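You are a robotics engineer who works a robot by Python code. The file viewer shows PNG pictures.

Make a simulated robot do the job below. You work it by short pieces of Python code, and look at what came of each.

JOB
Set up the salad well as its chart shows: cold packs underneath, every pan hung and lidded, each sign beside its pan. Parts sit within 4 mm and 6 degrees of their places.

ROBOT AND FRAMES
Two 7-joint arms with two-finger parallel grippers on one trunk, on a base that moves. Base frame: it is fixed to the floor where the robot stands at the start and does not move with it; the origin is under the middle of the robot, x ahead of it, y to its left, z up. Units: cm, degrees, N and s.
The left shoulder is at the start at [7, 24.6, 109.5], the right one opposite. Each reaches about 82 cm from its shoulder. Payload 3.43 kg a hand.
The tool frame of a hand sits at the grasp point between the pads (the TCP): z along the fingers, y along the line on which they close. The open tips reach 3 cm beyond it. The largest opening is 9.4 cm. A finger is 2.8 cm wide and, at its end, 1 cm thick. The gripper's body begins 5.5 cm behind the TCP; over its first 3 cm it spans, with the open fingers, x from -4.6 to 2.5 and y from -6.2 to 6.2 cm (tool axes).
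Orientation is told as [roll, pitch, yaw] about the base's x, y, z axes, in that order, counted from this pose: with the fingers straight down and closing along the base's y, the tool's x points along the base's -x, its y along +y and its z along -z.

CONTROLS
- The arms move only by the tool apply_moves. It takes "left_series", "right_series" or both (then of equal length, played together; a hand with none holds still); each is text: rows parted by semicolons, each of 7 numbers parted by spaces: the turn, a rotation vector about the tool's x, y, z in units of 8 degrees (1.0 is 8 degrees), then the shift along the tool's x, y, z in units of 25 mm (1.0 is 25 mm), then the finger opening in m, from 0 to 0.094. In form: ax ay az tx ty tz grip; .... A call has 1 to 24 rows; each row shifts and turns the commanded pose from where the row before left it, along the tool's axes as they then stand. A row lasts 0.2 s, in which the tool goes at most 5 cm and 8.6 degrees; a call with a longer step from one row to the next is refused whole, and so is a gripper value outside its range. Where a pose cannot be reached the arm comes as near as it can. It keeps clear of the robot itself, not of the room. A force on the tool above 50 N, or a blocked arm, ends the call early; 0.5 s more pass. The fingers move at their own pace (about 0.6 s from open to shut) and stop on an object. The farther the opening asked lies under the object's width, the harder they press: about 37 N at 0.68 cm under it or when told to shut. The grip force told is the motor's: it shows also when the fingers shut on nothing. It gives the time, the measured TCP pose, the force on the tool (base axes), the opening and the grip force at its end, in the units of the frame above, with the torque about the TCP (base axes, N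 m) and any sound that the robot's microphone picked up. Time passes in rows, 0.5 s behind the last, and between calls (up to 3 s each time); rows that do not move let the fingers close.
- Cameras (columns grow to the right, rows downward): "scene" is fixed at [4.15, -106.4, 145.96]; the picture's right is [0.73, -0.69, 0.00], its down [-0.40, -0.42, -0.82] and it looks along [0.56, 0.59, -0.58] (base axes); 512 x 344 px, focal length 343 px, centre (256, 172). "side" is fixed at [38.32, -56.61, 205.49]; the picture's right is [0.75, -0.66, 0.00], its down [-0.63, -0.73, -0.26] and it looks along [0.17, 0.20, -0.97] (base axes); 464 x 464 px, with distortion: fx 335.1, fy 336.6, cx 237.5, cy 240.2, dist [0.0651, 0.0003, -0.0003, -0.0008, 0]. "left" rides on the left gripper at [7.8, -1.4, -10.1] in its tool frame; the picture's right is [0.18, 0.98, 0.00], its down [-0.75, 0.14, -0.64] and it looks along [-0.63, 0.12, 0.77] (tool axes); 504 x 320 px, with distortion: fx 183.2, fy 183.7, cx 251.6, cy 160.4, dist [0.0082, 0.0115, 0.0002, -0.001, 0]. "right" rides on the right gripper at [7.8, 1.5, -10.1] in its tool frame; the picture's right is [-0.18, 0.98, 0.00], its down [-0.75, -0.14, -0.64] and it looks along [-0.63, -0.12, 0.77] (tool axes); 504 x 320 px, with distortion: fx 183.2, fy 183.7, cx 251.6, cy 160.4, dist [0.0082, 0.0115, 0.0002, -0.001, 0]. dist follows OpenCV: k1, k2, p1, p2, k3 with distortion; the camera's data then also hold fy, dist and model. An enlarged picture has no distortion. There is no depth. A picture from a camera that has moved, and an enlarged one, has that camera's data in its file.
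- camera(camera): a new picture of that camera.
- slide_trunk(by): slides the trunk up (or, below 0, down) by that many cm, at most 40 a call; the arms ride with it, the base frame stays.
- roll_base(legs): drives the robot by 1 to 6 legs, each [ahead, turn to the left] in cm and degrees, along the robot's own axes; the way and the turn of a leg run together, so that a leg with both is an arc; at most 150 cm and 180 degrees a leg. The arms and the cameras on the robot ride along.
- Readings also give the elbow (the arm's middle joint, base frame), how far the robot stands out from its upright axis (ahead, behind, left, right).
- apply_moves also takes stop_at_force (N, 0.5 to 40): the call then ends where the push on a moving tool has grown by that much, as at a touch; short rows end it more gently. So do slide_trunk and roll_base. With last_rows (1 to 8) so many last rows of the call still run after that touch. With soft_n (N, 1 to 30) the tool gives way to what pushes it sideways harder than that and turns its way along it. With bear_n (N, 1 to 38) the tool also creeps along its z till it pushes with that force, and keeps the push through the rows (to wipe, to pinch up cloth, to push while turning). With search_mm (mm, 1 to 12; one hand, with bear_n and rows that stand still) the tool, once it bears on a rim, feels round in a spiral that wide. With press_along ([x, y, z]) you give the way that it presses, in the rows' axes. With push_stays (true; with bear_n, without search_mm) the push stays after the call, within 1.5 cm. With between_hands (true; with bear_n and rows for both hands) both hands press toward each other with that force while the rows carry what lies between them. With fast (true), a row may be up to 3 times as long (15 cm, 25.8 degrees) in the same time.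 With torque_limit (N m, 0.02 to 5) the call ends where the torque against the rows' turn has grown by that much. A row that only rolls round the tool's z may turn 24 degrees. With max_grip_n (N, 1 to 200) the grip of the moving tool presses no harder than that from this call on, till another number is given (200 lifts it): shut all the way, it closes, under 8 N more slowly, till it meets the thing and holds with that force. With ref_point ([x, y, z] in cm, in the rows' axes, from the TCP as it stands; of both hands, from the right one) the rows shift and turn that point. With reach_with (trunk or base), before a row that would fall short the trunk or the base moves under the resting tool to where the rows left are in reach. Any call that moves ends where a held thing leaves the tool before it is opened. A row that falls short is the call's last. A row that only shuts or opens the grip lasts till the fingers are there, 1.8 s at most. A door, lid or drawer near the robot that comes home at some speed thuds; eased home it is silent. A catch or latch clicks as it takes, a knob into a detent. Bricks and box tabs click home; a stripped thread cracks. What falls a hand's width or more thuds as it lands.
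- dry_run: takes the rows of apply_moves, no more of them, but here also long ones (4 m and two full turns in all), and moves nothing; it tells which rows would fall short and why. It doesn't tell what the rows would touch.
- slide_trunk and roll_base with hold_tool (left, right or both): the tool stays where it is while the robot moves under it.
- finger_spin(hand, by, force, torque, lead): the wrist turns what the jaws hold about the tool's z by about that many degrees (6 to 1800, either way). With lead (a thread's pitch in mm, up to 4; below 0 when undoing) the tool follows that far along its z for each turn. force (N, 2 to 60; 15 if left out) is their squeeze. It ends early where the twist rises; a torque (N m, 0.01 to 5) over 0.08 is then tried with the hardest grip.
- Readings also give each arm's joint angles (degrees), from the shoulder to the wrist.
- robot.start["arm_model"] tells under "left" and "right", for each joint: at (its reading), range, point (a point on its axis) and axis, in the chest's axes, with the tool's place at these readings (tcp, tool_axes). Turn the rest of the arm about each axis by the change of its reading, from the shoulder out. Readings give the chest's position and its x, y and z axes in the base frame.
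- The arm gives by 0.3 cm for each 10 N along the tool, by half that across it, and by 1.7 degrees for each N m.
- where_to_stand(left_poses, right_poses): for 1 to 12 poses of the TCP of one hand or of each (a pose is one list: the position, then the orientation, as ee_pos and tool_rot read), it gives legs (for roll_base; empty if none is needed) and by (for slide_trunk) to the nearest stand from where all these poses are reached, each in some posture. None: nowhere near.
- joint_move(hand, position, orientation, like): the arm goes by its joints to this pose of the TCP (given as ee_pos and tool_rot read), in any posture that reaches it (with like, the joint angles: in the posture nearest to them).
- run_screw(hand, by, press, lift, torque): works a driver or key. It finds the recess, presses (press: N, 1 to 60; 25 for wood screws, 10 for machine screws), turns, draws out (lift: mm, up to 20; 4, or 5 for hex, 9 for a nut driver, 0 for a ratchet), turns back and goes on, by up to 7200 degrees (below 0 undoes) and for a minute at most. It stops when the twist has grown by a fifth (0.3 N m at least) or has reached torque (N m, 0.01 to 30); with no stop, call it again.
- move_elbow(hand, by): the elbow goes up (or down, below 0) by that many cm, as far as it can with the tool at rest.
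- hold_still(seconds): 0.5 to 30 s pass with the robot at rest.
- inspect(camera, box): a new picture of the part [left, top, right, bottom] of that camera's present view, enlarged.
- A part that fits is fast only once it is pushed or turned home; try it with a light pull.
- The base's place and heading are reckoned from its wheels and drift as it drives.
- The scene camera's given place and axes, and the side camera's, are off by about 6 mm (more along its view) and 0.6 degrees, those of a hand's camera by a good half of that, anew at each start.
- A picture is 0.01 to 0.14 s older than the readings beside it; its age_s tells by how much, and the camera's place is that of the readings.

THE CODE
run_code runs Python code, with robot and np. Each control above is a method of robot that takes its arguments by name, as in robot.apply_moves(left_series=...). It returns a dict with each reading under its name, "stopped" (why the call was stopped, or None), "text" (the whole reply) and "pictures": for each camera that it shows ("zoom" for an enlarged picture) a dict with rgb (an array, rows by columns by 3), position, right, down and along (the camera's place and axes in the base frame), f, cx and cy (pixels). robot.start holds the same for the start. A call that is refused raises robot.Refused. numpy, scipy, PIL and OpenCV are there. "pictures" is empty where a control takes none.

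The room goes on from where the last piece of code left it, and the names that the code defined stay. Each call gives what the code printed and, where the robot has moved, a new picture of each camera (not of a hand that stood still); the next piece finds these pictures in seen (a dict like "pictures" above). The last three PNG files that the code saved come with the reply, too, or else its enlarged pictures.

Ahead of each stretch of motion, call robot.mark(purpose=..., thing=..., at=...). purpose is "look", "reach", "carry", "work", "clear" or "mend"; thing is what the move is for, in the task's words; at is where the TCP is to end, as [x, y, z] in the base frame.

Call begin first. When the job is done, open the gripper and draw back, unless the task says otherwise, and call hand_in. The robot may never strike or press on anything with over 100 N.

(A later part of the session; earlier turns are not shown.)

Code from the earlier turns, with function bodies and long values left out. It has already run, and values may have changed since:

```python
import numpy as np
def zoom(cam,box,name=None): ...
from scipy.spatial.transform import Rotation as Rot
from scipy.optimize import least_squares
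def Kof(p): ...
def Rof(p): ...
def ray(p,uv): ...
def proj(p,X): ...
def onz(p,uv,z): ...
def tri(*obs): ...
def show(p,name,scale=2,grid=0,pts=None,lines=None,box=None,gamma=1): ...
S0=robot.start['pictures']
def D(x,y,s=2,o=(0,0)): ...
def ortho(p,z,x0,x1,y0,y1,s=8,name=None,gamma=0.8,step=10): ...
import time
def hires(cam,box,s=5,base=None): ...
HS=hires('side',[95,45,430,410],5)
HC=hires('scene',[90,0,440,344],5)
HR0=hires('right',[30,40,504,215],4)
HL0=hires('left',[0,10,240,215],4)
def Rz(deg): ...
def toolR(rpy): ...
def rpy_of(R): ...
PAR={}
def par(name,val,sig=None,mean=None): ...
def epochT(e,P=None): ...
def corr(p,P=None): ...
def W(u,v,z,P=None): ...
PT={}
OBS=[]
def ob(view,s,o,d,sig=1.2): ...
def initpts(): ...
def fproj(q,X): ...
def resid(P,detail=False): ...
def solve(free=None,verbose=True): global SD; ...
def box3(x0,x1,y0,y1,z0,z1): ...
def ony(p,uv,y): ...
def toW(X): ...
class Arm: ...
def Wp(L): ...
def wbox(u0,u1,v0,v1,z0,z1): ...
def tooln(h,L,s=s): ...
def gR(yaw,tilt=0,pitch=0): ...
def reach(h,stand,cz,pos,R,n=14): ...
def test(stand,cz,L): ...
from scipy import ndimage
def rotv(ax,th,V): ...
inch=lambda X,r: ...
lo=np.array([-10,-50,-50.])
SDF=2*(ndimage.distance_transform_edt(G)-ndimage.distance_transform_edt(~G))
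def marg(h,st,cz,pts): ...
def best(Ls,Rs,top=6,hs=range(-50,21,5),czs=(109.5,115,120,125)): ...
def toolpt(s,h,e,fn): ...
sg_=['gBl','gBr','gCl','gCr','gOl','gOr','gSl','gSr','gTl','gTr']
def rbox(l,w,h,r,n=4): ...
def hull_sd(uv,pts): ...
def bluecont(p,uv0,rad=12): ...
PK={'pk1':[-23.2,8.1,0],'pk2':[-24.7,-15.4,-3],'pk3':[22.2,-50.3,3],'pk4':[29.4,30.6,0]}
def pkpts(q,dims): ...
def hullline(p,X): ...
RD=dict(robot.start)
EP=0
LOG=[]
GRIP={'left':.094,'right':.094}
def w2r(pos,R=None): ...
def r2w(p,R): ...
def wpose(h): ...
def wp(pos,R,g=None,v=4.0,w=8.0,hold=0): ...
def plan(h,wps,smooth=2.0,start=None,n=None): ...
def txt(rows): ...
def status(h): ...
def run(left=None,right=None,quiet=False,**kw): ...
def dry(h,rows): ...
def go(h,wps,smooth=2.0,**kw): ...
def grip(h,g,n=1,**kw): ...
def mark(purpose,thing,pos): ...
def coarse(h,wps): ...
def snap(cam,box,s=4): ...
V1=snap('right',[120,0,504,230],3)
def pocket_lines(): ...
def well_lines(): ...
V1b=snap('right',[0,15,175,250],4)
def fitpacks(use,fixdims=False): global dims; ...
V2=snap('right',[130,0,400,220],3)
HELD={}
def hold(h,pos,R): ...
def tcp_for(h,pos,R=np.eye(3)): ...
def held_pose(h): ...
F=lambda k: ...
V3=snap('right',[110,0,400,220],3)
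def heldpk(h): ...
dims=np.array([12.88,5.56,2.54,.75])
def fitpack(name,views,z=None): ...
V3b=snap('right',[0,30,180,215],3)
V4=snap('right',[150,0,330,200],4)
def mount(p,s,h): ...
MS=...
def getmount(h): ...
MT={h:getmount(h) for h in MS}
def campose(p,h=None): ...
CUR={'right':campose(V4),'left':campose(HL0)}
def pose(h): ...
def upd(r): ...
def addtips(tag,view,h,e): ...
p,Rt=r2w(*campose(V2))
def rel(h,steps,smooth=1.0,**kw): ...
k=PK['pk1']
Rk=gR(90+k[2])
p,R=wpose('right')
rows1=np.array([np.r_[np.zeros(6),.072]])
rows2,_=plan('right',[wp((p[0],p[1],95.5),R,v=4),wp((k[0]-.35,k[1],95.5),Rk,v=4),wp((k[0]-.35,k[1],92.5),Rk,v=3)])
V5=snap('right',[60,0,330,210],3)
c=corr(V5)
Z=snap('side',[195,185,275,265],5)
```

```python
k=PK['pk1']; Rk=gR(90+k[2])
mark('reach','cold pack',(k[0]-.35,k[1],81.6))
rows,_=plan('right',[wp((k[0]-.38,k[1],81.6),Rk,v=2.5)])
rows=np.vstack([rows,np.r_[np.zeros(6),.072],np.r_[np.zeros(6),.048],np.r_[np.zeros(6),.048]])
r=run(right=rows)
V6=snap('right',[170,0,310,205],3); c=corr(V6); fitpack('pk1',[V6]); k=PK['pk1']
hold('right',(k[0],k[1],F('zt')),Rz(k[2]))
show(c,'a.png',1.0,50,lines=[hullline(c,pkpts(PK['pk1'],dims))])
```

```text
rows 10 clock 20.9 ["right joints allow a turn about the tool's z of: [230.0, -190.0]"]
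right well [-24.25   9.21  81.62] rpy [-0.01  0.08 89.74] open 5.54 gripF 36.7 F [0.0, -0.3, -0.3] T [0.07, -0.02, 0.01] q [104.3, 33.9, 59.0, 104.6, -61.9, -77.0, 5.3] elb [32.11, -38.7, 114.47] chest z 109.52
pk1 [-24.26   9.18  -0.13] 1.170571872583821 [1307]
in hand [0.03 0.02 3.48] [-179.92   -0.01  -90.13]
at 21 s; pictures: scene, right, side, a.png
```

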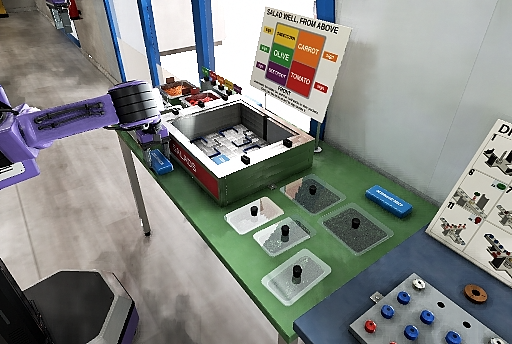

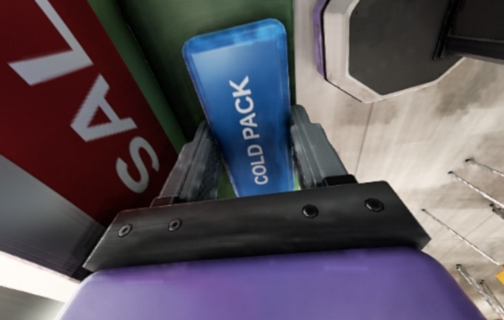

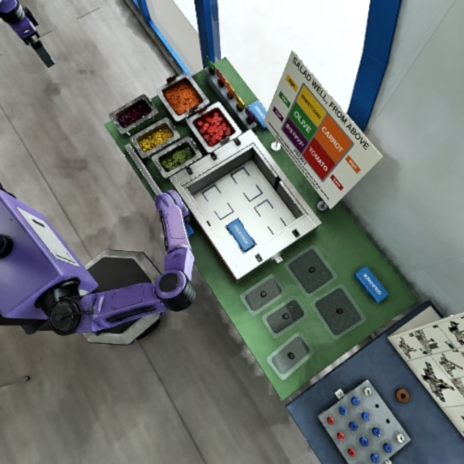

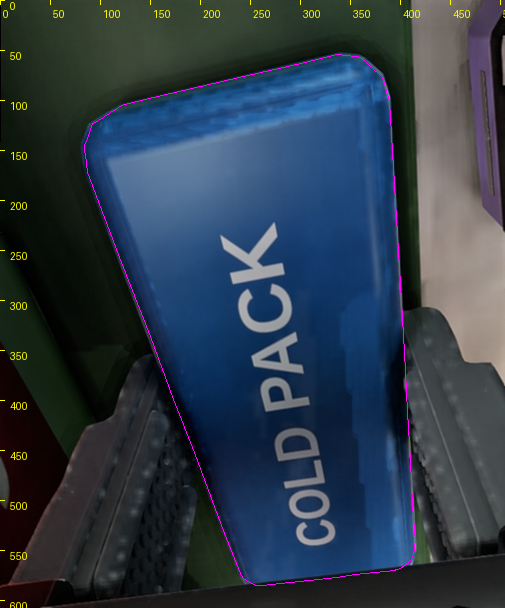

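```python
pvc=(F('pv1')+F('pv2'))/2
tp,tR=tcp_for('right',(-F('pu'),pvc,F('zf'))); print(tp,rpy_of(tR))
p,R=wpose('right')
mark('carry','cold pack',tp)
r=go('right',[wp((p[0]-.15,p[1],96.5),R,v=3.5),wp((tp[0],tp[1],96),tR,v=3.5),wp(tp+[0,0,1.8],tR,v=3)])
V7=snap('right',[0,0,320,205],3); c=corr(V7)
print(held_pose('right')[0])
show(c,'a.png',1.3,50,gamma=.8,lines=[hullline(c,heldpk('right'))]+pocket_lines())
```

```text
[-6.95  8.5  82.27] [-0.01  0.08 89.87]
rows 16 clock 24.8 ["right joints allow a turn about the tool's z of: [230.0, -160.0]"]
right well [-7.01  8.38 83.99] rpy [ 0.1   0.08 89.79] open 5.54 gripF 36.1 F [0.4, 0.1, -2.7] T [-0.02, -0.03, 0.01] q [96.0, 17.1, 64.5, 54.8, -45.2, -88.6, -22.8] elb [35.34, -30.78, 111.06] chest z 109.41
[-7.04  8.34 80.52]
at 25 s; pictures: scene, right, side, a.png
```

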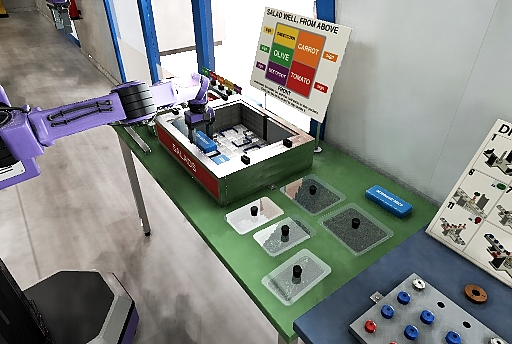

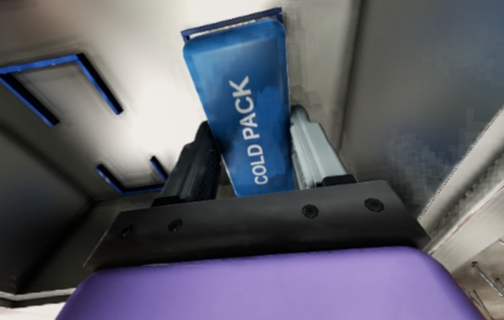

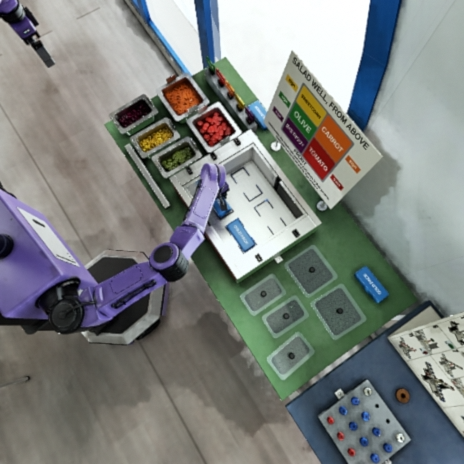

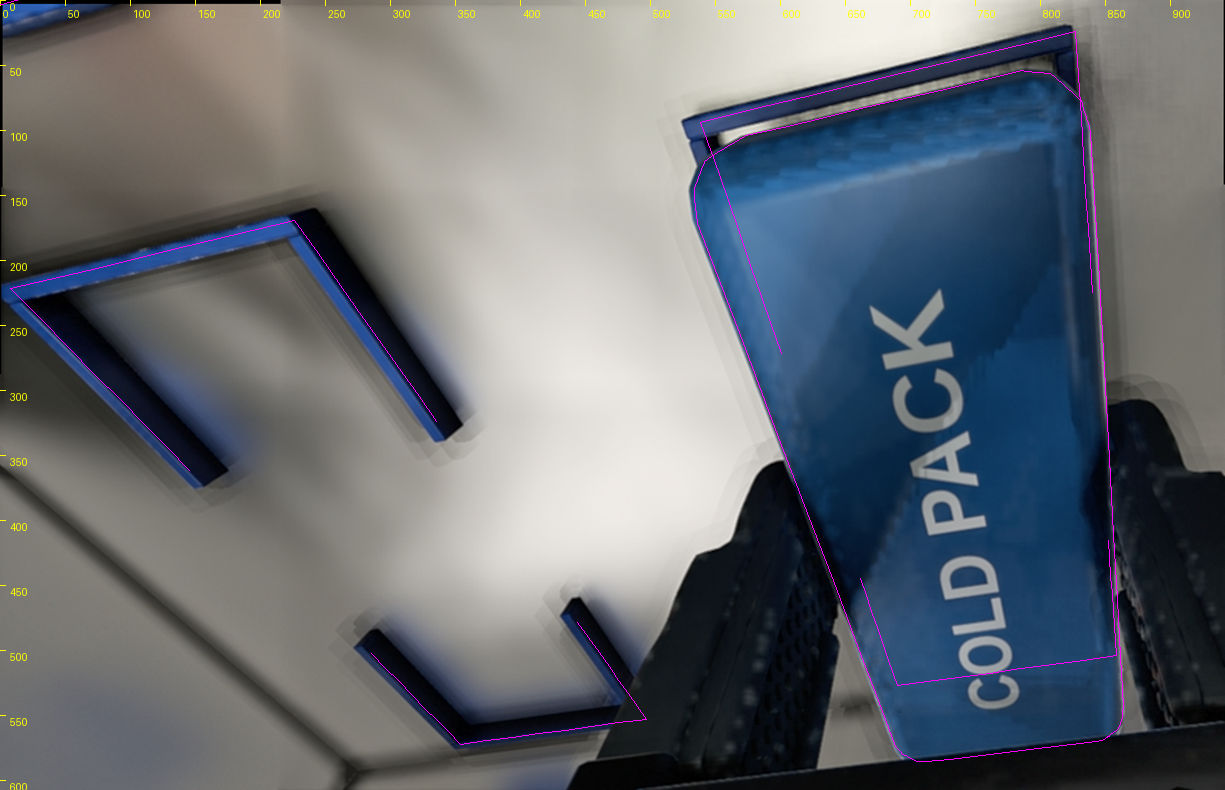

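```python
def offs(view,s,clicks,o=(0,0)):
    c=corr(view);E=[]
    for k,uv in clicks.items():
        X=PT[k](PAR); E.append(toW(onz(c,D(*uv,s,o),X[2]))-toW(X))
    E=np.array(E); print('offsets',E[:,:2].round(2).tolist()); return E.mean(0)
e=offs(V7,1.3,dict(pFLbi=(693,127),pFLfi=(1066,36),pBLfi=(290,226),pBLbi=(12,294),pBLbo=(457,746)))
d=np.array([-F('pu'),pvc,0])+e-held_pose('right')[0]; print(d)
r=rel('right',[((d[0],d[1],-.6),.4),((d[0],d[1],-2.1),.4)],stop_at_force=6)
print(held_pose('right')[0],F('zf'))
```

```text
offsets [[0.16, 0.04], [0.15, 0.03], [0.16, 0.06], [0.07, 0.08], [0.17, 0.06]]
[  0.21   0.18 -80.52]
STOPPED stopped in row 7 (right hand): the force on the tool changed by as much as was asked; the commanded pose now lies on the row's line, as far along as the tool got
rows 7 clock 27.0 ["right joints allow a turn about the tool's z of: [220.0, -150.0]", "stopped in row 7 (right hand): the force on the tool changed by as much as was asked; the commanded pose now lies on the row's line, as far along as the tool got"]
right well [-6.84  8.58 82.2 ] rpy [-0.05  0.03 89.8 ] open 5.54 gripF 36.7 F [-0.4, -0.4, -0.2] T [-0.04, 0.01, -0.06] q [93.9, 15.6, 63.7, 52.0, -45.7, -86.8, -24.6] elb [35.7, -29.83, 110.19] chest z 109.4
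[-6.85  8.55 78.72] 78.7926131847559
at 27 s; pictures: scene, right, side
```

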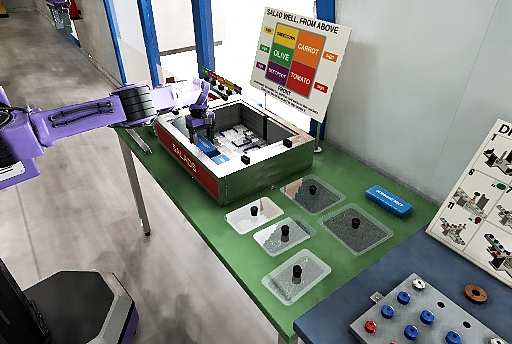

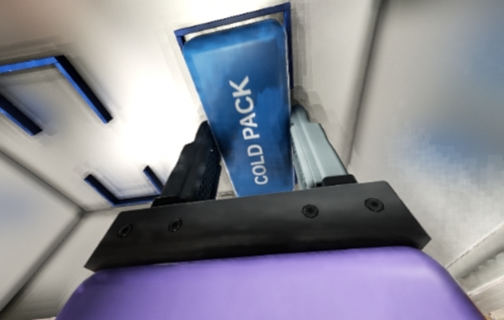

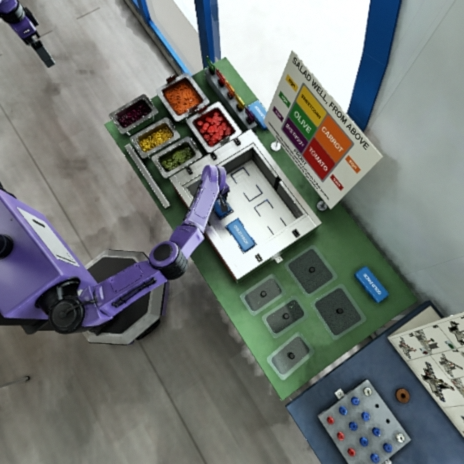

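```python
def marg2(h,st,cz,pts):
    p=(np.array(pts,float)+[0,0,19]-[st[0],st[1],cz])@Rz(st[2])
    if h=='right': p[:,1]*=-1
    m=ndimage.map_coordinates(SDF,((p-lo)/2).T,order=1,mode='nearest')-1.5
    return np.minimum(m,62.3-np.linalg.norm(p-[7,24.63,0],axis=1))
def task(h,st,pts,tilts=(0,),czs=(109.5,117,125)):
    return max((round(float(marg2(h,st,cz,np.array(pts)+[0,19*np.sin(np.radians(t)),19*(np.cos(np.radians(t))-1)]).min()),1)-abs(t)*.01,cz,t) for cz in czs for t in tilts)
def col(u,v,z0,z1): return [(u,v,z0),(u,v,z1)]
T2={'bar':('left',col(-24.5,33.9,81.5,95)+col(0,0,90,95)),'carrot':('left',col(5.2,62,87.7,101)+col(8.1,-.5,92,101)),'tomato':('left',col(8.5,43,87.7,101)+col(-8.1,-.5,92,101)),
'corn':('left',col(-5.3,43.6,87.7,101)+col(10.7,17,92,101)),'olive':('left',col(-2.5,31.6,87.7,101)+col(0,17,92,101)),'beet':('left',col(-7,57.3,87.7,101)+col(-10.7,17,92,101)),
'l1':('right',col(-12.6,-31.7,82,98)+col(10.7,8.8,93,98)),'l2':('right',col(-10.4,-42.7,82,98)+col(0,8.8,93,98)),'l3':('right',col(-16.7,-54.5,82,98)+col(-10.7,8.8,93,98)),'l4':('right',col(7.5,-34.4,82,98)+col(8,-8.8,93,98)),'l5':('right',col(6.7,-51.8,82,98)+col(-8,-8.8,93,98))}
T3={'sB':('left',col(22.1,29.1,90,99)+col(-10.7,21,96,99)),'sS':('left',col(22.1,36.1,90,99)+col(10.7,21,96,99)),'sO':('left',col(22.1,57.2,90,99)+col(0,21,96,99)),'sC':('left',col(22.1,43.1,90,102)+col(8.1,-21,96,102)),'sT':('left',col(22.1,50.1,90,102)+col(-8.1,-21,96,102))}
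def search(T,us,vs,hs,tilts=(0,),top=6):
    res=[]
    for u in us:
        for v in vs:
            for hd in hs:
                m=[task(h,(u,v,hd),p,tilts) for h,p in T.values()]; res.append((round(min(x[0] for x in m),1),u,v,hd,m))
    res.sort(key=lambda r:-r[0])
    for r_ in res[:top]: print(r_[:4],[(round(a,1),b,c) for a,b,c in r_[4]])
    return res
t=time.time()
_=search(T2,range(-52,-37,2),range(-8,9,2),range(-10,16,5)); print(time.time()-t)
_=search(T3,range(-56,-37,2),range(-4,17,3),range(-45,-4,5),(-20,-10,0,10,20)); print(time.time()-t)
```

```text
(-3.1, -50, 2, 10) [(-3.1, 125, 0), (-3.1, 117, 0), (3.4, 117, 0), (2.8, 117, 0), (13.2, 117, 0), (9.7, 117, 0), (1.4, 125, 0), (8.5, 125, 0), (12.5, 125, 0), (11.5, 109.5, 0), (5.7, 109.5, 0)]
(-3.3, -52, 2, 5) [(-3.3, 125, 0), (-1.7, 117, 0), (3.5, 117, 0), (3.1, 117, 0), (13.4, 117, 0), (9.4, 117, 0), (0.3, 117, 0), (8.9, 117, 0), (13.8, 117, 0), (8.9, 109.5, 0), (3.8, 109.5, 0)]
(-3.5, -50, -2, 5) [(-3.5, 125, 0), (-2.4, 117, 0), (4.2, 117, 0), (5.8, 117, 0), (14.3, 125, 0), (7.4, 125, 0), (-0.4, 117, 0), (6.9, 117, 0), (10.0, 125, 0), (10.0, 117, 0), (7.5, 109.5, 0)]
(-3.6, -50, 0, 10) [(-2.1, 125, 0), (-3.6, 109.5, 0), (2.8, 117, 0), (3.3, 117, 0), (13.4, 117, 0), (9.1, 117, 0), (0.8, 125, 0), (7.4, 125, 0), (11.1, 125, 0), (12.0, 117, 0), (6.3, 109.5, 0)]
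(-3.8, -52, 0, 5) [(-2.8, 125, 0), (-3.8, 117, 0), (2.9, 117, 0), (3.5, 117, 0), (13.9, 117, 0), (9.3, 117, 0), (-1.0, 117, 0), (7.9, 117, 0), (12.1, 117, 0), (8.4, 109.5, 0), (4.8, 109.5, 0)]
(-3.9, -52, 4, 5) [(-3.9, 125, 0), (-2.0, 117, 0), (4.0, 117, 0), (2.9, 117, 0), (12.9, 117, 0), (9.9, 125, 0), (1.3, 117, 0), (10.0, 117, 0), (14.6, 117, 0), (8.9, 109.5, 0), (2.7, 109.5, 0)]
0.9242479801177979
(0.5, -56, 14, -40) [(0.7, 125, -20), (4.7, 109.5, -20), (0.5, 109.5, -20), (0.7, 117, 20), (1.8, 117, -10)]
(0.5, -54, 14, -35) [(1.5, 125, -20), (5.4, 109.5, -20), (1.8, 109.5, -20), (0.5, 117, 20), (2.1, 117, 0)]
(0.5, -50, 8, -20) [(1.1, 125, -20), (4.4, 109.5, -10), (0.5, 109.5, -20), (0.6, 117, 20), (0.8, 117, 0)]
(0.5, -50, 11, -25) [(0.5, 125, -20), (6.3, 109.5, -20), (2.7, 109.5, -20), (1.0, 117, 20), (3.0, 117, 0)]
(0.5, -46, 8, -15) [(0.5, 125, -20), (6.5, 117, -10), (2.9, 109.5, -20), (1.3, 117, 20), (1.9, 117, 10)]
(0.4, -46, 5, -10) [(0.9, 125, -20), (4.5, 109.5, -20), (0.4, 109.5, -20), (0.5, 117, 20), (0.7, 117, 0)]
3.533128261566162
at 27 s; pictures: none, as the robot has not moved
```

```python
T2['bar']=('left',[(-24.5,33.9,81.5),(-24.5,43,91),(0,0,90),(0,0,95)])
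T2['l1']=('right',[(-12.6,-31.7,82),(-12.6,-31.7,96),(0,8.8,93),(0,8.8,97)])
T2['l2']=('right',[(-10.4,-42.7,82),(-10.4,-42.7,96),(10.7,8.8,93),(10.7,8.8,97)])
T2['carrot']=('left',[(5.2,62,87.7),(5.2,62,93),(0,50,99),(8.1,-.5,92),(8.1,-.5,100)])
_=search(T2,np.arange(-54,-41,1.),np.arange(-6,9,1.),np.arange(-6,16,3.),top=8)
T2o=dict(T2); T2o['carrot']=('left',col(5.2,45,87.7,100)+col(8.1,-17,92,100)); T2o['tomato']=('left',col(8.5,26,87.7,100)+col(-8.1,-17,92,100))
_=search(T2o,np.arange(-54,-41,1.),np.arange(-12,9,1.),np.arange(-9,16,3.),top=8)
```

```text
(1.9, np.float64(-48.0), np.float64(1.0), np.float64(3.0)) [(1.9, 125, 0), (2.6, 109.5, 0), (7.7, 117, 0), (8.2, 117, 0), (12.1, 125, 0), (4.9, 125, 0), (2.3, 125, 0), (2.2, 117, 0), (11.4, 125, 0), (11.3, 109.5, 0), (6.3, 109.5, 0)]
(1.8, np.float64(-49.0), np.float64(2.0), np.float64(3.0)) [(1.8, 125, 0), (2.4, 109.5, 0), (7.1, 117, 0), (7.0, 117, 0), (12.9, 125, 0), (6.2, 125, 0), (3.4, 125, 0), (1.9, 117, 0), (12.8, 125, 0), (10.8, 109.5, 0), (5.8, 109.5, 0)]
(1.8, np.float64(-48.0), np.float64(0.0), np.float64(3.0)) [(2.4, 125, 0), (2.0, 109.5, 0), (7.4, 117, 0), (8.4, 117, 0), (12.4, 125, 0), (4.8, 125, 0), (2.1, 125, 0), (1.8, 117, 0), (10.6, 125, 0), (11.3, 117, 0), (6.7, 109.5, 0)]
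(1.5, np.float64(-49.0), np.float64(2.0), np.float64(6.0)) [(2.1, 125, 0), (1.5, 109.5, 0), (5.9, 117, 0), (5.7, 117, 0), (14.2, 125, 0), (7.7, 125, 0), (2.3, 125, 0), (3.3, 117, 0), (12.8, 125, 0), (10.9, 117, 0), (6.2, 109.5, 0)]
(1.5, np.float64(-48.0), np.float64(2.0), np.float64(6.0)) [(1.7, 125, 0), (2.0, 109.5, 0), (6.7, 117, 0), (6.6, 117, 0), (13.2, 125, 0), (6.8, 125, 0), (1.5, 125, 0), (4.2, 117, 0), (12.2, 125, 0), (11.9, 117, 0), (5.3, 117, 0)]
(1.4, np.float64(-50.0), np.float64(3.0), np.float64(3.0)) [(1.8, 125, 0), (1.4, 117, 0), (6.4, 117, 0), (5.8, 117, 0), (13.8, 125, 0), (7.5, 125, 0), (4.5, 125, 0), (1.7, 117, 0), (13.8, 125, 0), (10.1, 109.5, 0), (4.4, 109.5, 0)]
(1.4, np.float64(-49.0), np.float64(1.0), np.float64(3.0)) [(2.4, 125, 0), (1.8, 109.5, 0), (6.8, 117, 0), (7.2, 117, 0), (13.1, 125, 0), (5.9, 125, 0), (3.3, 125, 0), (1.4, 117, 0), (12.0, 125, 0), (10.5, 109.5, 0), (6.3, 109.5, 0)]
(1.4, np.float64(-49.0), np.float64(3.0), np.float64(3.0)) [(1.4, 125, 0), (2.2, 117, 0), (7.3, 117, 0), (6.7, 117, 0), (12.8, 125, 0), (6.6, 125, 0), (3.6, 125, 0), (2.5, 117, 0), (13.6, 125, 0), (11.0, 109.5, 0), (5.2, 109.5, 0)]
(-1.6, np.float64(-44.0), np.float64(-2.0), np.float64(0.0)) [(0.9, 125, 0), (-1.6, 117, 0), (4.2, 109.5, 0), (10.2, 125, 0), (8.1, 125, 0), (-0.9, 125, 0), (-1.2, 125, 0), (1.7, 117, 0), (7.2, 125, 0), (13.4, 117, 0), (6.5, 125, 0)]
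(-1.7, np.float64(-45.0), np.float64(-3.0), np.float64(0.0)) [(1.9, 125, 0), (-1.7, 117, 0), (5.2, 109.5, 0), (11.1, 125, 0), (9.2, 125, 0), (0.8, 125, 0), (-1.5, 125, 0), (0.7, 117, 0), (6.9, 125, 0), (12.1, 117, 0), (7.7, 117, 0)]
(-1.7, np.float64(-45.0), np.float64(-1.0), np.float64(-3.0)) [(-0.1, 125, 0), (-1.7, 117, 0), (5.0, 125, 0), (9.8, 125, 0), (7.4, 125, 0), (-0.9, 125, 0), (0.9, 125, 0), (-0.5, 117, 0), (7.2, 125, 0), (11.5, 117, 0), (8.0, 109.5, 0)]
(-1.8, np.float64(-46.0), np.float64(-1.0), np.float64(-3.0)) [(0.7, 125, 0), (-1.8, 117, 0), (5.0, 117, 0), (10.6, 125, 0), (8.4, 125, 0), (0.8, 125, 0), (1.8, 125, 0), (-1.2, 117, 0), (7.0, 125, 0), (10.6, 117, 0), (7.6, 109.5, 0)]
(-1.8, np.float64(-45.0), np.float64(-2.0), np.float64(-3.0)) [(1.0, 125, 0), (0.2, 117, 0), (6.0, 125, 0), (10.5, 125, 0), (7.5, 125, 0), (-1.0, 125, 0), (0.3, 125, 0), (-1.8, 109.5, 0), (6.3, 125, 0), (11.2, 117, 0), (8.4, 109.5, 0)]
(-2.1, np.float64(-46.0), np.float64(-4.0), np.float64(0.0)) [(3.0, 125, 0), (-1.5, 117, 0), (6.0, 125, 0), (10.3, 125, 0), (10.2, 125, 0), (1.5, 125, 0), (-0.7, 125, 0), (-2.1, 117, 0), (5.9, 117, 0), (10.8, 117, 0), (9.0, 109.5, 0)]
(-2.5, np.float64(-46.0), np.float64(1.0), np.float64(-6.0)) [(-2.5, 125, 0), (0.0, 117, 0), (4.9, 117, 0), (8.9, 125, 0), (6.8, 125, 0), (-0.6, 125, 0), (3.4, 125, 0), (-2.5, 117, 0), (7.3, 125, 0), (9.6, 117, 0), (5.5, 109.5, 0)]
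(-2.6, np.float64(-47.0), np.float64(-1.0), np.float64(-3.0)) [(1.4, 125, 0), (-1.7, 117, 0), (4.9, 117, 0), (10.3, 125, 0), (9.4, 125, 0), (1.6, 125, 0), (2.7, 125, 0), (-2.6, 117, 0), (7.0, 117, 0), (9.7, 117, 0), (6.7, 109.5, 0)]
at 27 s; pictures: none, as the robot has not moved
```

```python
p,R=wpose('right'); tgt=toW([47,-42,100])
mark('clear','cold pack',tgt)
rows1=np.array([np.r_[np.zeros(6),.072]]); GRIP['right']=.072
rows2,_=plan('right',[wp((p[0],p[1],98),R,v=4),wp(tgt,gR(95),v=4.5)])
r=run(right=np.vstack([rows1,rows2]))
def stand():
    c=np.array(RD['chest position'],float); ax=np.array(RD['chest axes'][0],float); Re,te=epochT(EP)
    q=toW(Re@c+te); return np.array([q[0],q[1],np.degrees(np.arctan2(ax[1],ax[0]))+PAR['e%d'%EP][2]-PAR['well'][2]])
def arcs(s,legs,n=12):
    out=[np.array(s,float)]
    for L,th in legs:
        s0=out[-1]
        for f in np.linspace(0,1,n+1)[1:]:
            a=np.radians(th*f); ch=L*f*np.sinc(a/2/np.pi); d=np.radians(s0[2])+a/2
            out.append(s0+np.array([ch*np.cos(d),ch*np.sin(d),th*f]))
    return np.array(out)
s0=stand(); print(s0); goal=np.array([-34.3,1.7,3.])
sol=least_squares(lambda x:arcs(s0,[(x[0],x[1]),(x[0],x[2])])[-1]-goal,[20,-40,40]).x; legs=[[sol[0],sol[1]],[sol[0],sol[2]]]; print(legs)
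for s_ in arcs(s0,legs)[::3]:
    print(s_,[(Rz(s_[2])@np.array(x)+[s_[0],s_[1],0])[:2].round(1) for x in([47.2,49.6,0],[47,-42,0],[12.3,16.5,0])])
Z=snap('side',[185,165,275,265],5); show(corr(Z),'b.png',1.4,lines=pocket_lines())
```

```text
rows 15 clock 30.9 ["right joints allow a turn about the tool's z of: [290.0, -150.0]"]
right well [-20.48 -20.56 100.04] rpy [ 0.4   0.22 94.78] open 7.23 gripF 0.1 F [0.9, -0.2, -0.2] T [0.0, -0.01, -0.03] q [129.1, 75.7, 60.2, 100.3, -39.0, -119.6, -24.2] elb [15.49, -51.79, 114.71] chest z 109.75
[-72.57  15.31   7.17]
[[np.float64(20.955726810054006), np.float64(-51.39506143097377)], [np.float64(20.955726810054006), np.float64(47.226056699367376)]]
[-72.57  15.31   7.17] [array([-31.9,  70.4]), array([-20.7, -20.5]), array([-62.4,  33.2])]
[-67.35  15.38  -5.68] [array([-15.5,  60.1]), array([-24.7, -31.1]), array([-53.5,  30.6])]
[-62.23  14.28 -18.53] [array([-1.7, 46.3]), array([-31. , -40.5]), array([-45.3,  26. ])]
[-57.49  12.07 -31.38] [array([ 8.6, 29.8]), array([-39.2, -48.3]), array([-38.4,  19.8])]
[-53.36   8.87 -44.23] [array([15.1, 11.5]), array([-49., -54.]), array([-33. ,  12.1])]
[-49.26   5.63 -32.42] [array([17.2, 22.2]), array([-32.1, -55. ]), array([-30.,  13.])]
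[-44.58   3.29 -20.61] [array([17.1, 33.1]), array([-15.4, -52.6]), array([-27.3,  14.4])]
[-39.52   1.96  -8.81] [array([14.7, 43.8]), array([  0.5, -46.7]), array([-24.8,  16.4])]
[-34.3   1.7   3. ] [array([10.2, 53.7]), array([ 14.8, -37.8]), array([-22.9,  18.8])]
at 31 s; pictures: scene, right, side, b.png
```

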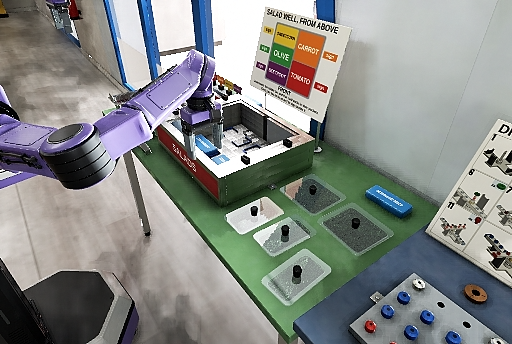

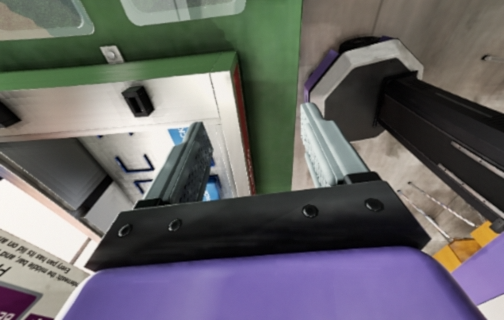

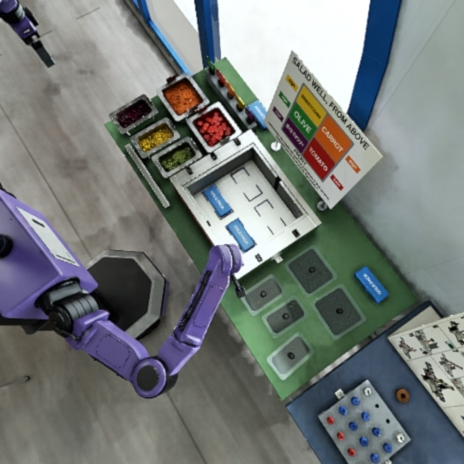

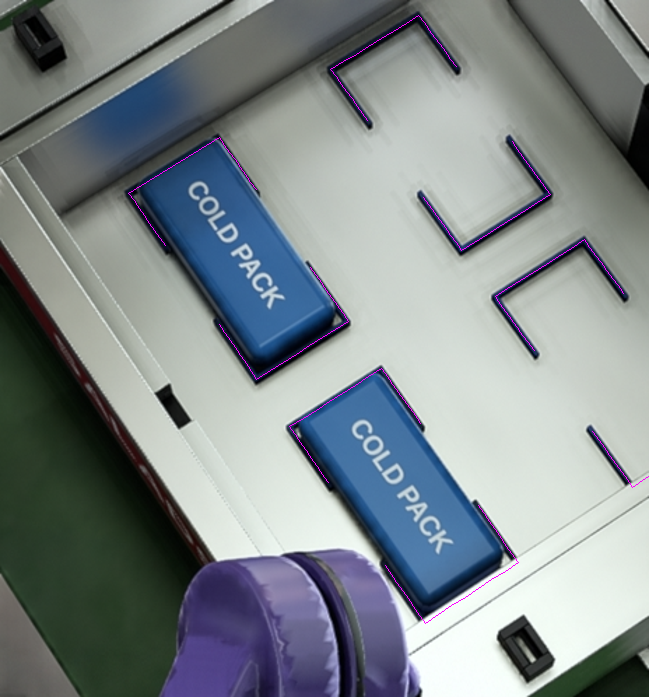

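```python
HSbar=snap('side',[115,130,180,215],5.4)
robot.mark(purpose='reach',thing='cold pack',at=[round(float(x),1) for x in W(14.8,-37.8,100)])
r=robot.roll_base(legs=[[round(float(a),1),round(float(b),1)] for a,b in legs]); 
EP=1; par('e1',np.zeros(3),[2,2,2]); upd(r); print(r['text']); print(stand()); status('left');status('right')
show(HSbar,'a.png',2,50)
```

```text
clock: 36.5
left_ee_pos: [87.28, 26.33, 114.96]
left_tool_rot: [0.0, 0.0, -5.4]
left_force: [-0.3, -0.7, 0.1]
left_ft_torque: [0.02, -0.01, 0.01]
left_opening: 9.4
left_finger_force: 0.0
left_joint angles: [152.6, 0.9, -44.7, 75.2, 49.9, -101.7, -11.9]
left_elbow: [60.26, 6.51, 134.06]
right_ee_pos: [78.6, -64.86, 100.06]
right_tool_rot: [0.4, 0.2, 82.3]
right_force: [-0.3, 0.4, -0.1]
right_ft_torque: [-0.02, -0.04, 0.01]
right_opening: 7.23
right_finger_force: 0.0
right_joint angles: [129.3, 75.7, 60.0, 100.3, -38.9, -119.6, -24.2]
right_elbow: [46.35, -72.0, 114.63]
trunk travel left (down, up): [-67.7, 16.3]
robot x, y, heading: [36.07, -18.64, -5.3]
stands out: [53.0, 27.2, 55.8, 58.8]
chest position: [35.78, -18.57, 109.66]
chest axes: [[0.9957, -0.093, 0.0001], [0.093, 0.9957, 0.0003], [-0.0002, -0.0003, 1.0]]
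[-34.71   1.29   1.83]
left well [ 10.81  52.26 114.98] rpy [ 0.08 -0.19  1.86] open 9.4 gripF 0.0 F [-0.3, -0.7, 0.1] T [0.02, -0.01, 0.01] q [152.6, 0.9, -44.7, 75.2, 49.9, -101.7, -11.9] elb [60.26, 6.51, 134.06] chest z 109.66
right well [ 13.66 -39.34 100.09] rpy [ 0.34  0.13 89.53] open 7.23 gripF 0.0 F [-0.3, 0.4, -0.1] T [-0.02, -0.04, 0.01] q [129.3, 75.7, 60.0, 100.3, -38.9, -119.6, -24.2] elb [46.35, -72.0, 114.63] chest z 109.66
at 36 s; pictures: scene, right, left, side, a.png
```

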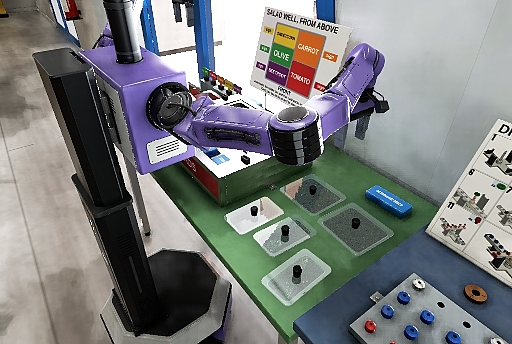

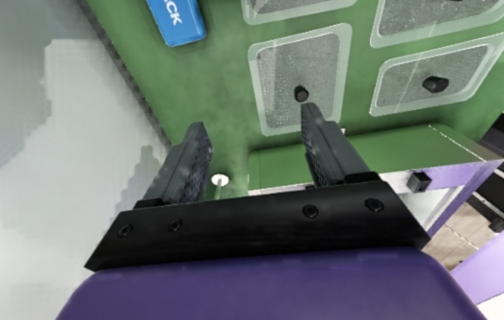

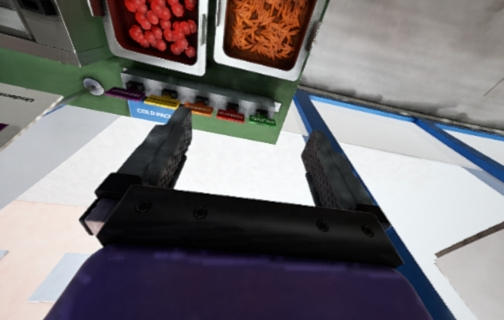

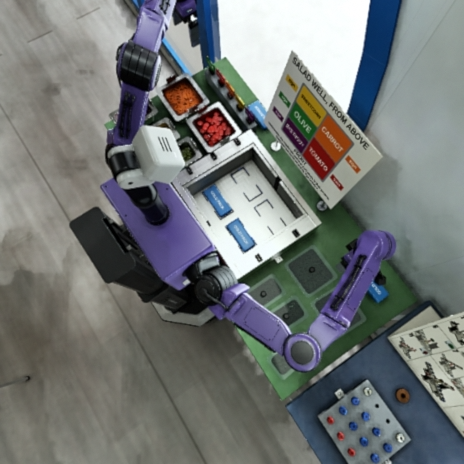

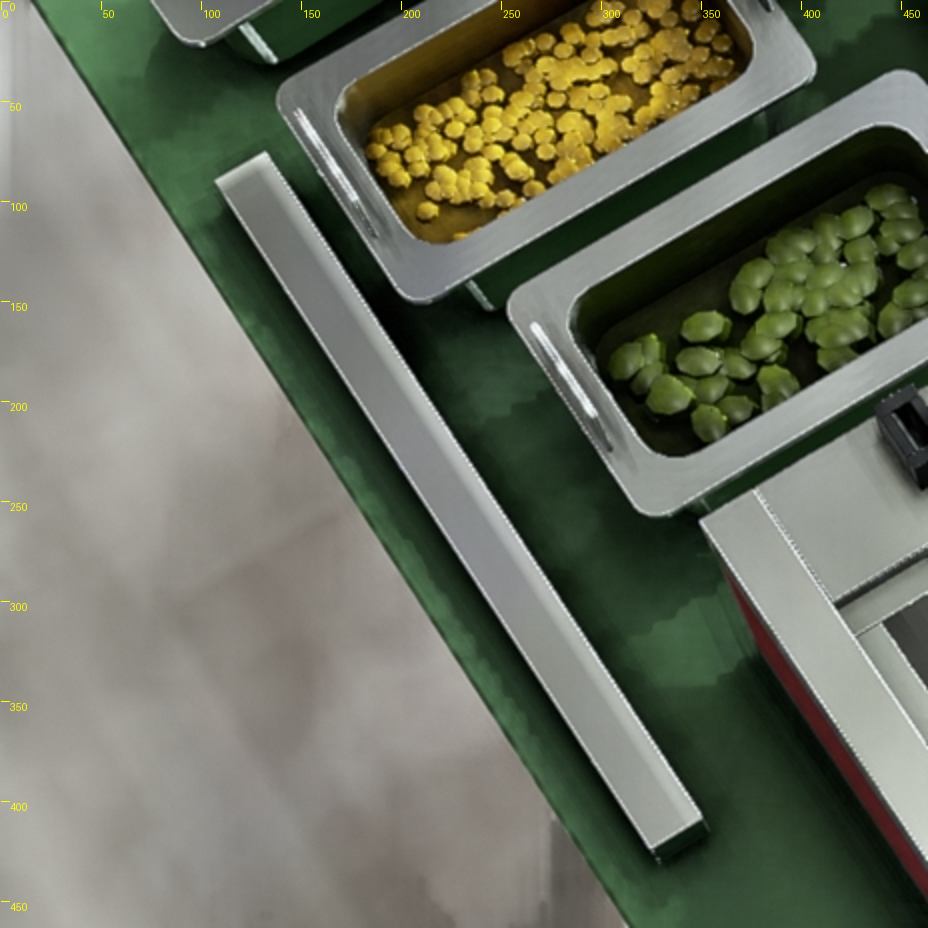

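```python
V8=snap('right',[130,0,504,205],3); L1=snap('left',[0,0,310,150],4)
def fp(names): return [PT[k](PAR) for k in names]
show(corr(V8),'a.png',1.2,50,gamma=.9,lines=well_lines()+[hullline(corr(V8),pkpts(PK['pk3'],dims))],pts=fp(['kR1','kR2','obFR','obBR']))
show(corr(L1),'b.png',1.15,50,gamma=.8,lines=well_lines(),pts=fp(sg_+['kL3','cRb','cRf','tLb','tLf','tRb','tRf','cLb','cLf']))
show(HC,'c.png',1.1,50,box=(620,820,1660,1560),gamma=.9)
```

```text
at 36 s; pictures: a.png, b.png, c.png
```

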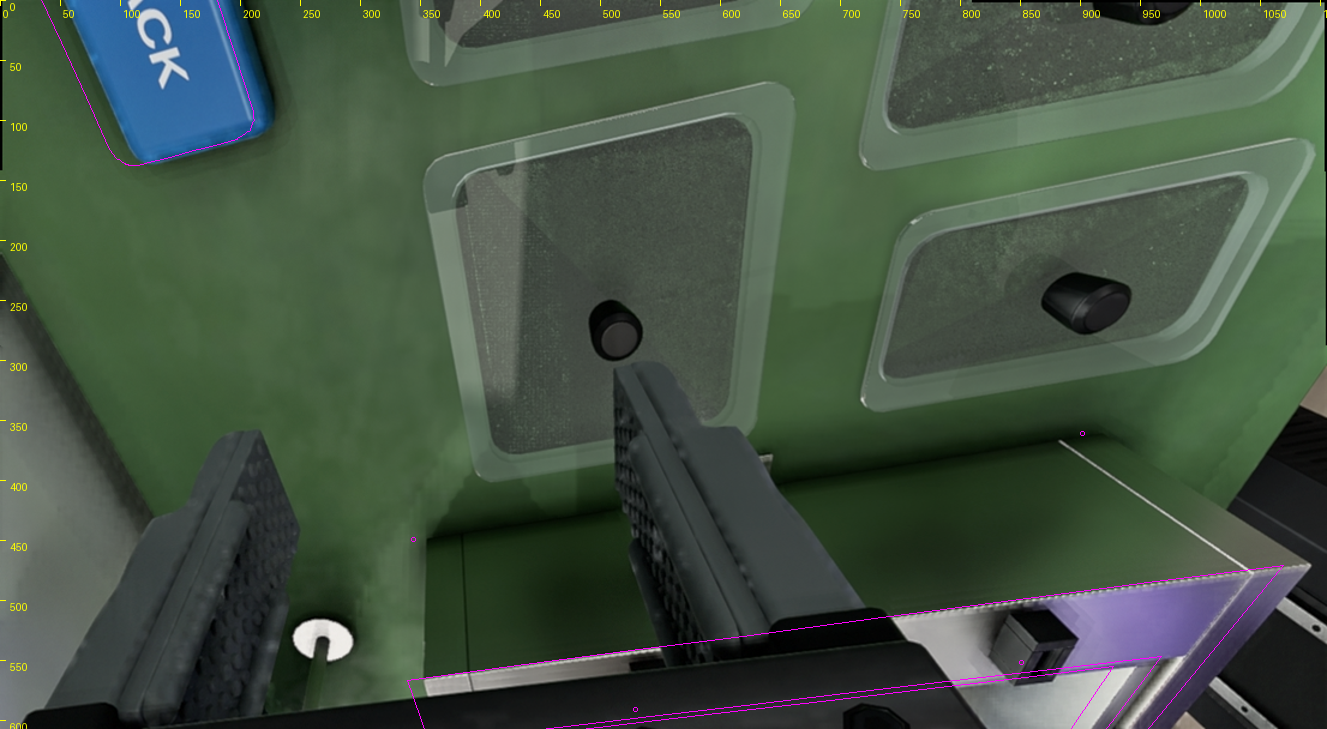

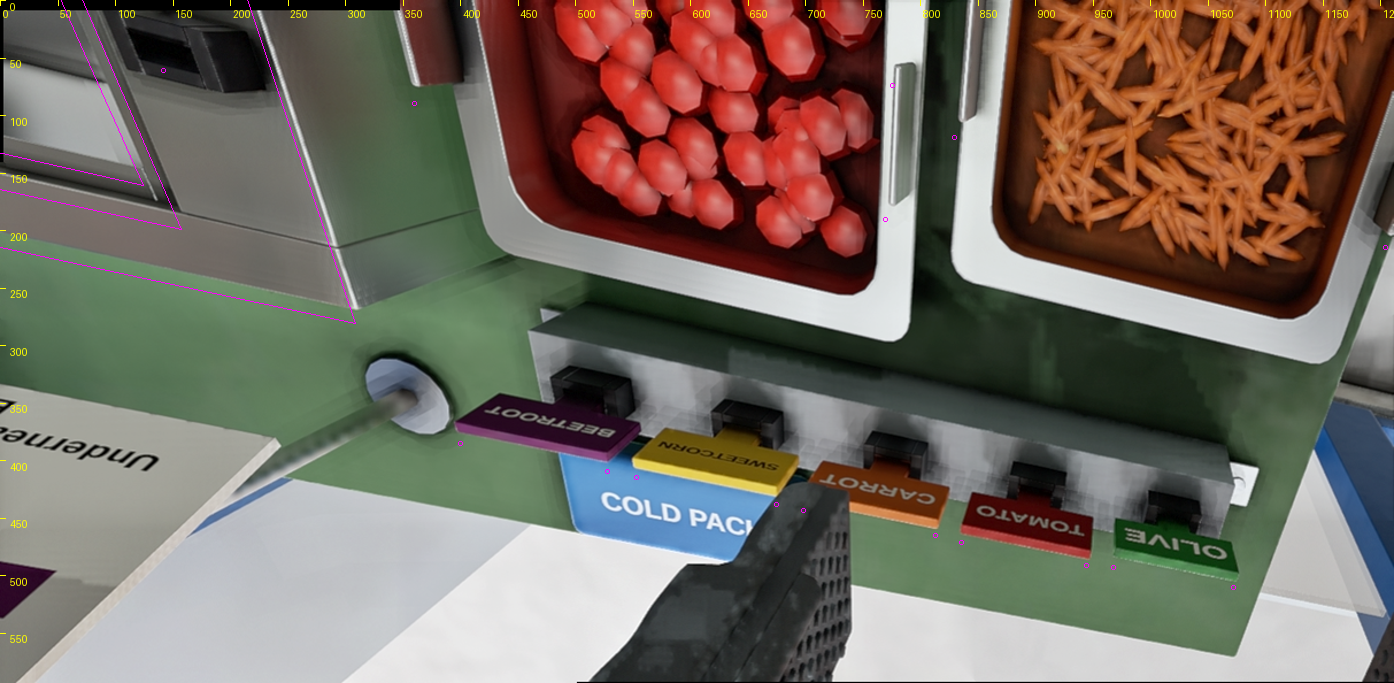

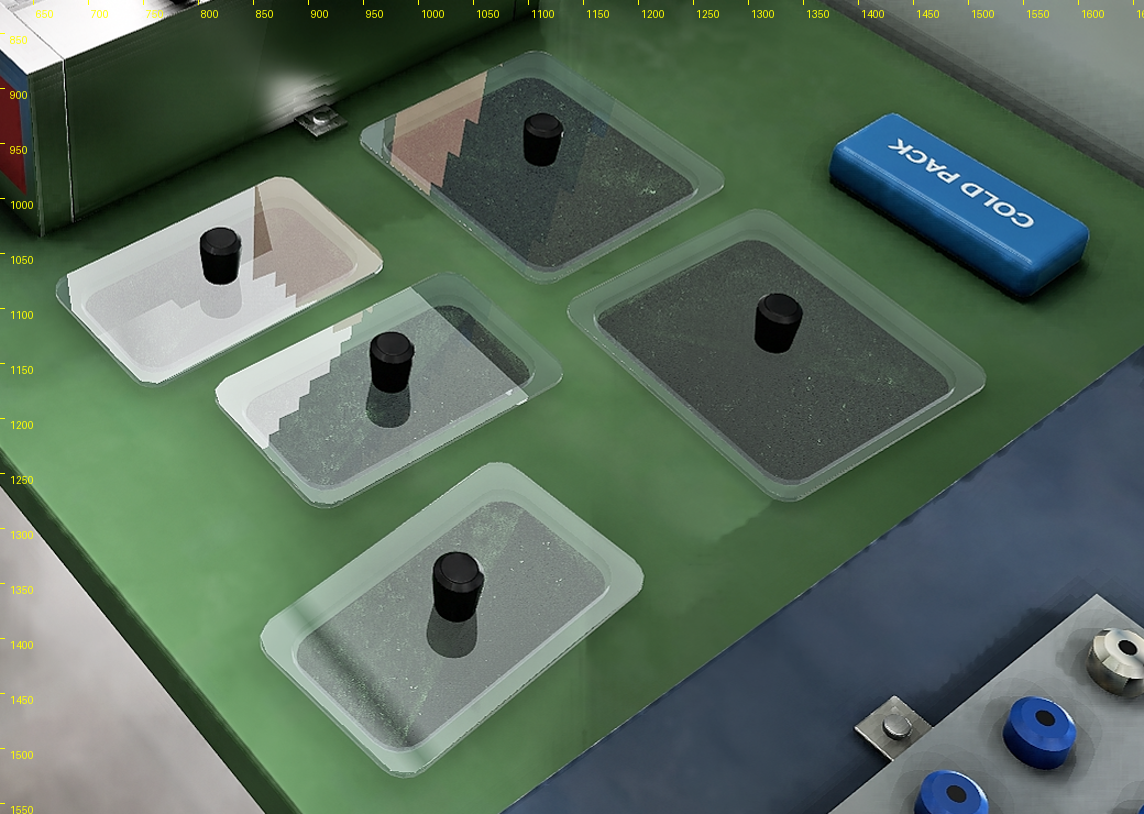

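```python
_corr=corr
def corr(p,P=None):
    P=P or PAR; q=_corr(p,P); key=p.get('vk')
    if key and key in P:
        d=P[key]; R=np.array([q['right'],q['down'],q['along']]).T; dR=Rot.from_rotvec(np.radians(d[3:])).as_matrix()
        R=dR@R; q.update(position=q['position']+d[:3],right=R[:,0],down=R[:,1],along=R[:,2])
    return q
def nuis(name,*views):
    par('v_'+name,np.zeros(6),[.08]*3+[.12]*3)
    for v in views: v['vk']='v_'+name
nuis('R0',HR0);nuis('L0',HL0);nuis('1',V1,V1b);nuis('3',V3,V3b);nuis('4',V4);nuis('7',V7);nuis('8',V8);nuis('L1',L1)
# fingertip points are taken in the camera's own frame, free of pose noise
def addtips(tag,view,h,e):
    g=view['rd'][h+'_opening']/2
    def mk(sx,sy):
        def f(P):
            p,R=campose(view,h); Re,te=epochT(e,P); X=Re@(p+R@np.array([sx*P['wx'][0],sy*(g+P['ypad'][0]),P['ztip'][0]]))+te
            if view.get('vk') in P:
                d=P[view['vk']]; o=_corr(view,P)['position']; X=o+d[:3]+Rot.from_rotvec(np.radians(d[3:])).as_matrix()@(X-o)
            return X
        return f
    for sy,ny in((1,'p'),(-1,'m')):
        for sx,nx in((1,'n'),(-1,'f')): PT[tag+ny+nx]=mk(sx,sy)
addtips('tR0',HR0,'right',0);addtips('tL0',HL0,'left',0);addtips('tR1',V1,'right',0)
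ob(V7,1.3,(0,0),dict(pFLbi=(693,127),pFLfi=(1066,36),pBLfi=(290,226),pBLbi=(12,294),pBLbo=(457,746)),2)
ob(V8,1.2,(0,0),dict(oFR=(1310,565),oBR=(424,679),obBR=(427,539),sBR=(471,673),sFR=(1252,573),kR1=(1049,661),kn4=(618,338),kn1=(1105,311)),1.5)
ob(L1,1.15,(0,0),dict(oBL=(357,308),sBL=(339,248),dBL=(181,212),kL3=(166,51),tRb=(415,85),tLb=(894,205),tLf=(900,64),cRb=(964,121),gBr=(457,428),gBl=(608,456),gSr=(634,464),gSl=(777,490),gCl=(938,525),gTr=(963,528),gTl=(1090,554),gOr=(1115,555),gOl=(1237,576),chBL=(278,441)),2)
ob(HC,1.1,(620,820),dict(kn1=(220,239),kn2=(392,346),kn3=(457,568),kn4=(544,124),kn5=(780,305)),1.5)
ob(HS,.6,(0,0),dict(kn1=(507,742),kn2=(576,809),kn3=(591,927),kn4=(654,669),kn5=(736,792)),2)
ob(HSbar,2,(0,0),dict(barLf=(215,180),barLb=(265,152),barRf=(654,850),barRb=(703,819)))
OBS[:]=[o for o in OBS if not(o[0] is HL0 and o[1] in('kL3','tabFL'))]
t=time.time();solve();print(time.time()-t)
for k in ['barLf','barLb','barRf','barRb','kn1','kn2','kn3','kn4','kn5','chBL','chTL']+sg_: print(k,toW(PT[k](PAR)),end=';')
print(stand())
```

```text
rms px 1.1672944067667093
[('right', 0, 'oFl', [1.5, 2.9]), ('side', None, 'chBL', [0.8, -3.0]), ('scene', None, 'chTR', [3.1, -0.4]), ('left', 0, 'tL0mn', [0.5, 3.6]), ('left', 0, 'tL0mf', [-0.0, -6.6])]
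c_scene [ 0.43  0.31 -1.01 -0.42  0.11 -0.06] +- [0.17 0.17 0.21 0.05 0.08 0.07]
c_side [ 0.54  0.52 -0.58 -0.33 -0.11  0.05] +- [0.23 0.23 0.26 0.1  0.1  0.09]
c_left [-0.04 -0.04 -0.09  0.11  0.07 -0.09] +- [0.06 0.12 0.19 0.18 0.16 0.13]
c_right [-0.09  0.2   0.59 -0.34 -0.27 -0.09] +- [0.03 0.11 0.15 0.11 0.1  0.09]
e0 [-0.  0. -0.] +- [0. 0. 0.]
well [ 70.1  -24.3   -7.28] +- [0.06 0.06 0.09]
a [18.44] +- [0.04]
b [22.95] +- [0.04]
a2 [16.28] +- [0.03]
b2 [17.77] +- [0.04]
a3 [15.21] +- [0.03]
b3 [16.55] +- [0.04]
zd [89.15] +- [0.18]
zl [88.55] +- [0.18]
n [1.19] +- [0.03]
zt [78.13] +- [0.2]
zf [78.75] +- [0.2]
zp [79.39] +- [0.18]
pu [7.] +- [0.02]
pw [3.12] +- [0.02]
pv1 [1.7] +- [0.02]
pv2 [15.3] +- [0.04]
zs [90.96] +- [0.18]
sv [21.] +- [0.04]
suL [10.8] +- [0.05]
suR [8.14] +- [0.04]
wx [1.4] +- [0.02]
ztip [2.77] +- [0.17]
ypad [0.09] +- [0.03]
ztab [87.36] +- [0.18]
zsign [90.03] +- [0.19]
e1 [ 0.78 -0.26  0.11] +- [0.12 0.11 0.12]
v_R0 [ 0.03  0.03  0.03 -0.07 -0.18  0.06] +- [0.06 0.06 0.06 0.09 0.11 0.07]
v_L0 [ 0.02  0.01 -0.    0.04  0.    0.06] +- [0.07 0.07 0.08 0.1  0.11 0.1 ]
v_1 [ 0.    0.04 -0.01  0.01  0.08  0.05] +- [0.05 0.05 0.06 0.1  0.1  0.08]
v_3 [ 0.06  0.03 -0.03 -0.04 -0.01 -0.11] +- [0.05 0.05 0.06 0.11 0.11 0.1 ]
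v_4 [-0.02 -0.07  0.   -0.03  0.01  0.  ] +- [0.05 0.05 0.07 0.12 0.12 0.11]
v_7 [-0.09 -0.01 -0.   -0.01  0.03 -0.03] +- [0.06 0.05 0.06 0.11 0.11 0.09]
v_8 [ 0.01  0.03 -0.03 -0.01 -0.03  0.  ] +- [0.08 0.08 0.07 0.11 0.11 0.1 ]
v_L1 [-0.01 -0.03  0.04 -0.06 -0.   -0.04] +- [0.08 0.08 0.08 0.11 0.11 0.11]
15.341062068939209
barLf [-25.84  50.06  79.9 ];barLb [-23.64  50.07  79.88];barRf [-25.8   17.64  79.84];barRb [-23.66  17.61  79.94];kn1 [-12.75 -31.73  81.35];kn2 [-10.47 -42.82  81.27];kn3 [-16.85 -54.67  81.41];kn4 [  7.56 -34.49  81.27];kn5 [  6.8  -51.97  81.37];chBL [22.84 21.02 92.72];chTL [ 30.64  21.04 121.58];gBl [22.21 31.96 90.  ];gBr [22.25 26.09 90.03];gCl [22.22 45.99 90.01];gCr [22.26 40.15 90.02];gOl [21.78 59.93 90.02];gOr [21.98 54.13 90.04];gSl [22.19 38.97 90.02];gSr [22.23 33.09 90.04];gTl [22.19 52.94 90.02];gTr [22.21 47.12 90.04];[-33.96   1.12   2.04]
at 36 s; pictures: none, as the robot has not moved
```

```python
cHS,cHC=corr(HS),corr(HC)
def vline(p1,a,p2,b):
    v1=ray(p1,a)[0][:2];v2=ray(p2,b)[0][:2]; s=np.linalg.solve(np.c_[v1,-v2],(p2['position']-p1['position'])[:2]); return toW(np.r_[p1['position'][:2]+s[0]*v1,0])[:2]
print('right post, right edge',vline(cHS,D(884,2,.6),cHC,D(735,2,.6)),vline(cHS,D(815,225,.6),cHC,D(702,380,.6)))
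print('right post, left edge',vline(cHS,D(803,10,.6),cHC,D(678,10,.6)))
print('left post',vline(cHS,D(318,20,.6),cHC,D(308,20,.6)),vline(cHS,D(358,10,.6),cHC,D(362,20,.6)))
print('shadow',[toW(x) if i==0 else x for i,x in enumerate(tri((cHS,D(914,372,.6)),(cHC,D(843,131,.6))))])
fitpack('pk4',[HS]); fitpack('pk3',[HS,HC,V8])
k4=PK['pk4'];k3=PK['pk3']; R4=gR(-90+k4[2]); R3=gR(90+k3[2]); g4=np.array([k4[0]+.1,k4[1]+.6,81.7])
dry('left',coarse('left',[wp(g4+[0,6,19],R4),wp(g4+[0,0,13],R4),wp(g4,R4),wp(g4+[0,0,16],R4),wp((12,31,98),R4),wp((7,9,97),gR(-90)),wp((7,9,82.3),gR(-90))]))
dry('right',coarse('right',[wp((k3[0],k3[1],92),R3),wp((k3[0],k3[1],81.6),R3),wp((k3[0],k3[1],97),R3),wp((7,-30,98),R3),wp((7,-8.5,97),R3),wp((7,-8.5,82.3),R3)]))
```

```text
right post, right edge [46.39  1.02] [39.68 -7.52]
right post, left edge [41.24  5.18]
left post [ 8.09 36.46] [-133.53 -231.13]
shadow [array([ 34.82, -26.  , 117.72]), [0.19, 0.19]]
pk4 [29.77 30.83  2.27] 0.7780212100549022 [216]
pk3 [ 22.84 -50.91   0.67] 0.5398988334614501 [405, 508, 360]
dry left 7 every row is in reach
dry right 6 every row is in reach
at 36 s; pictures: scene, side
```

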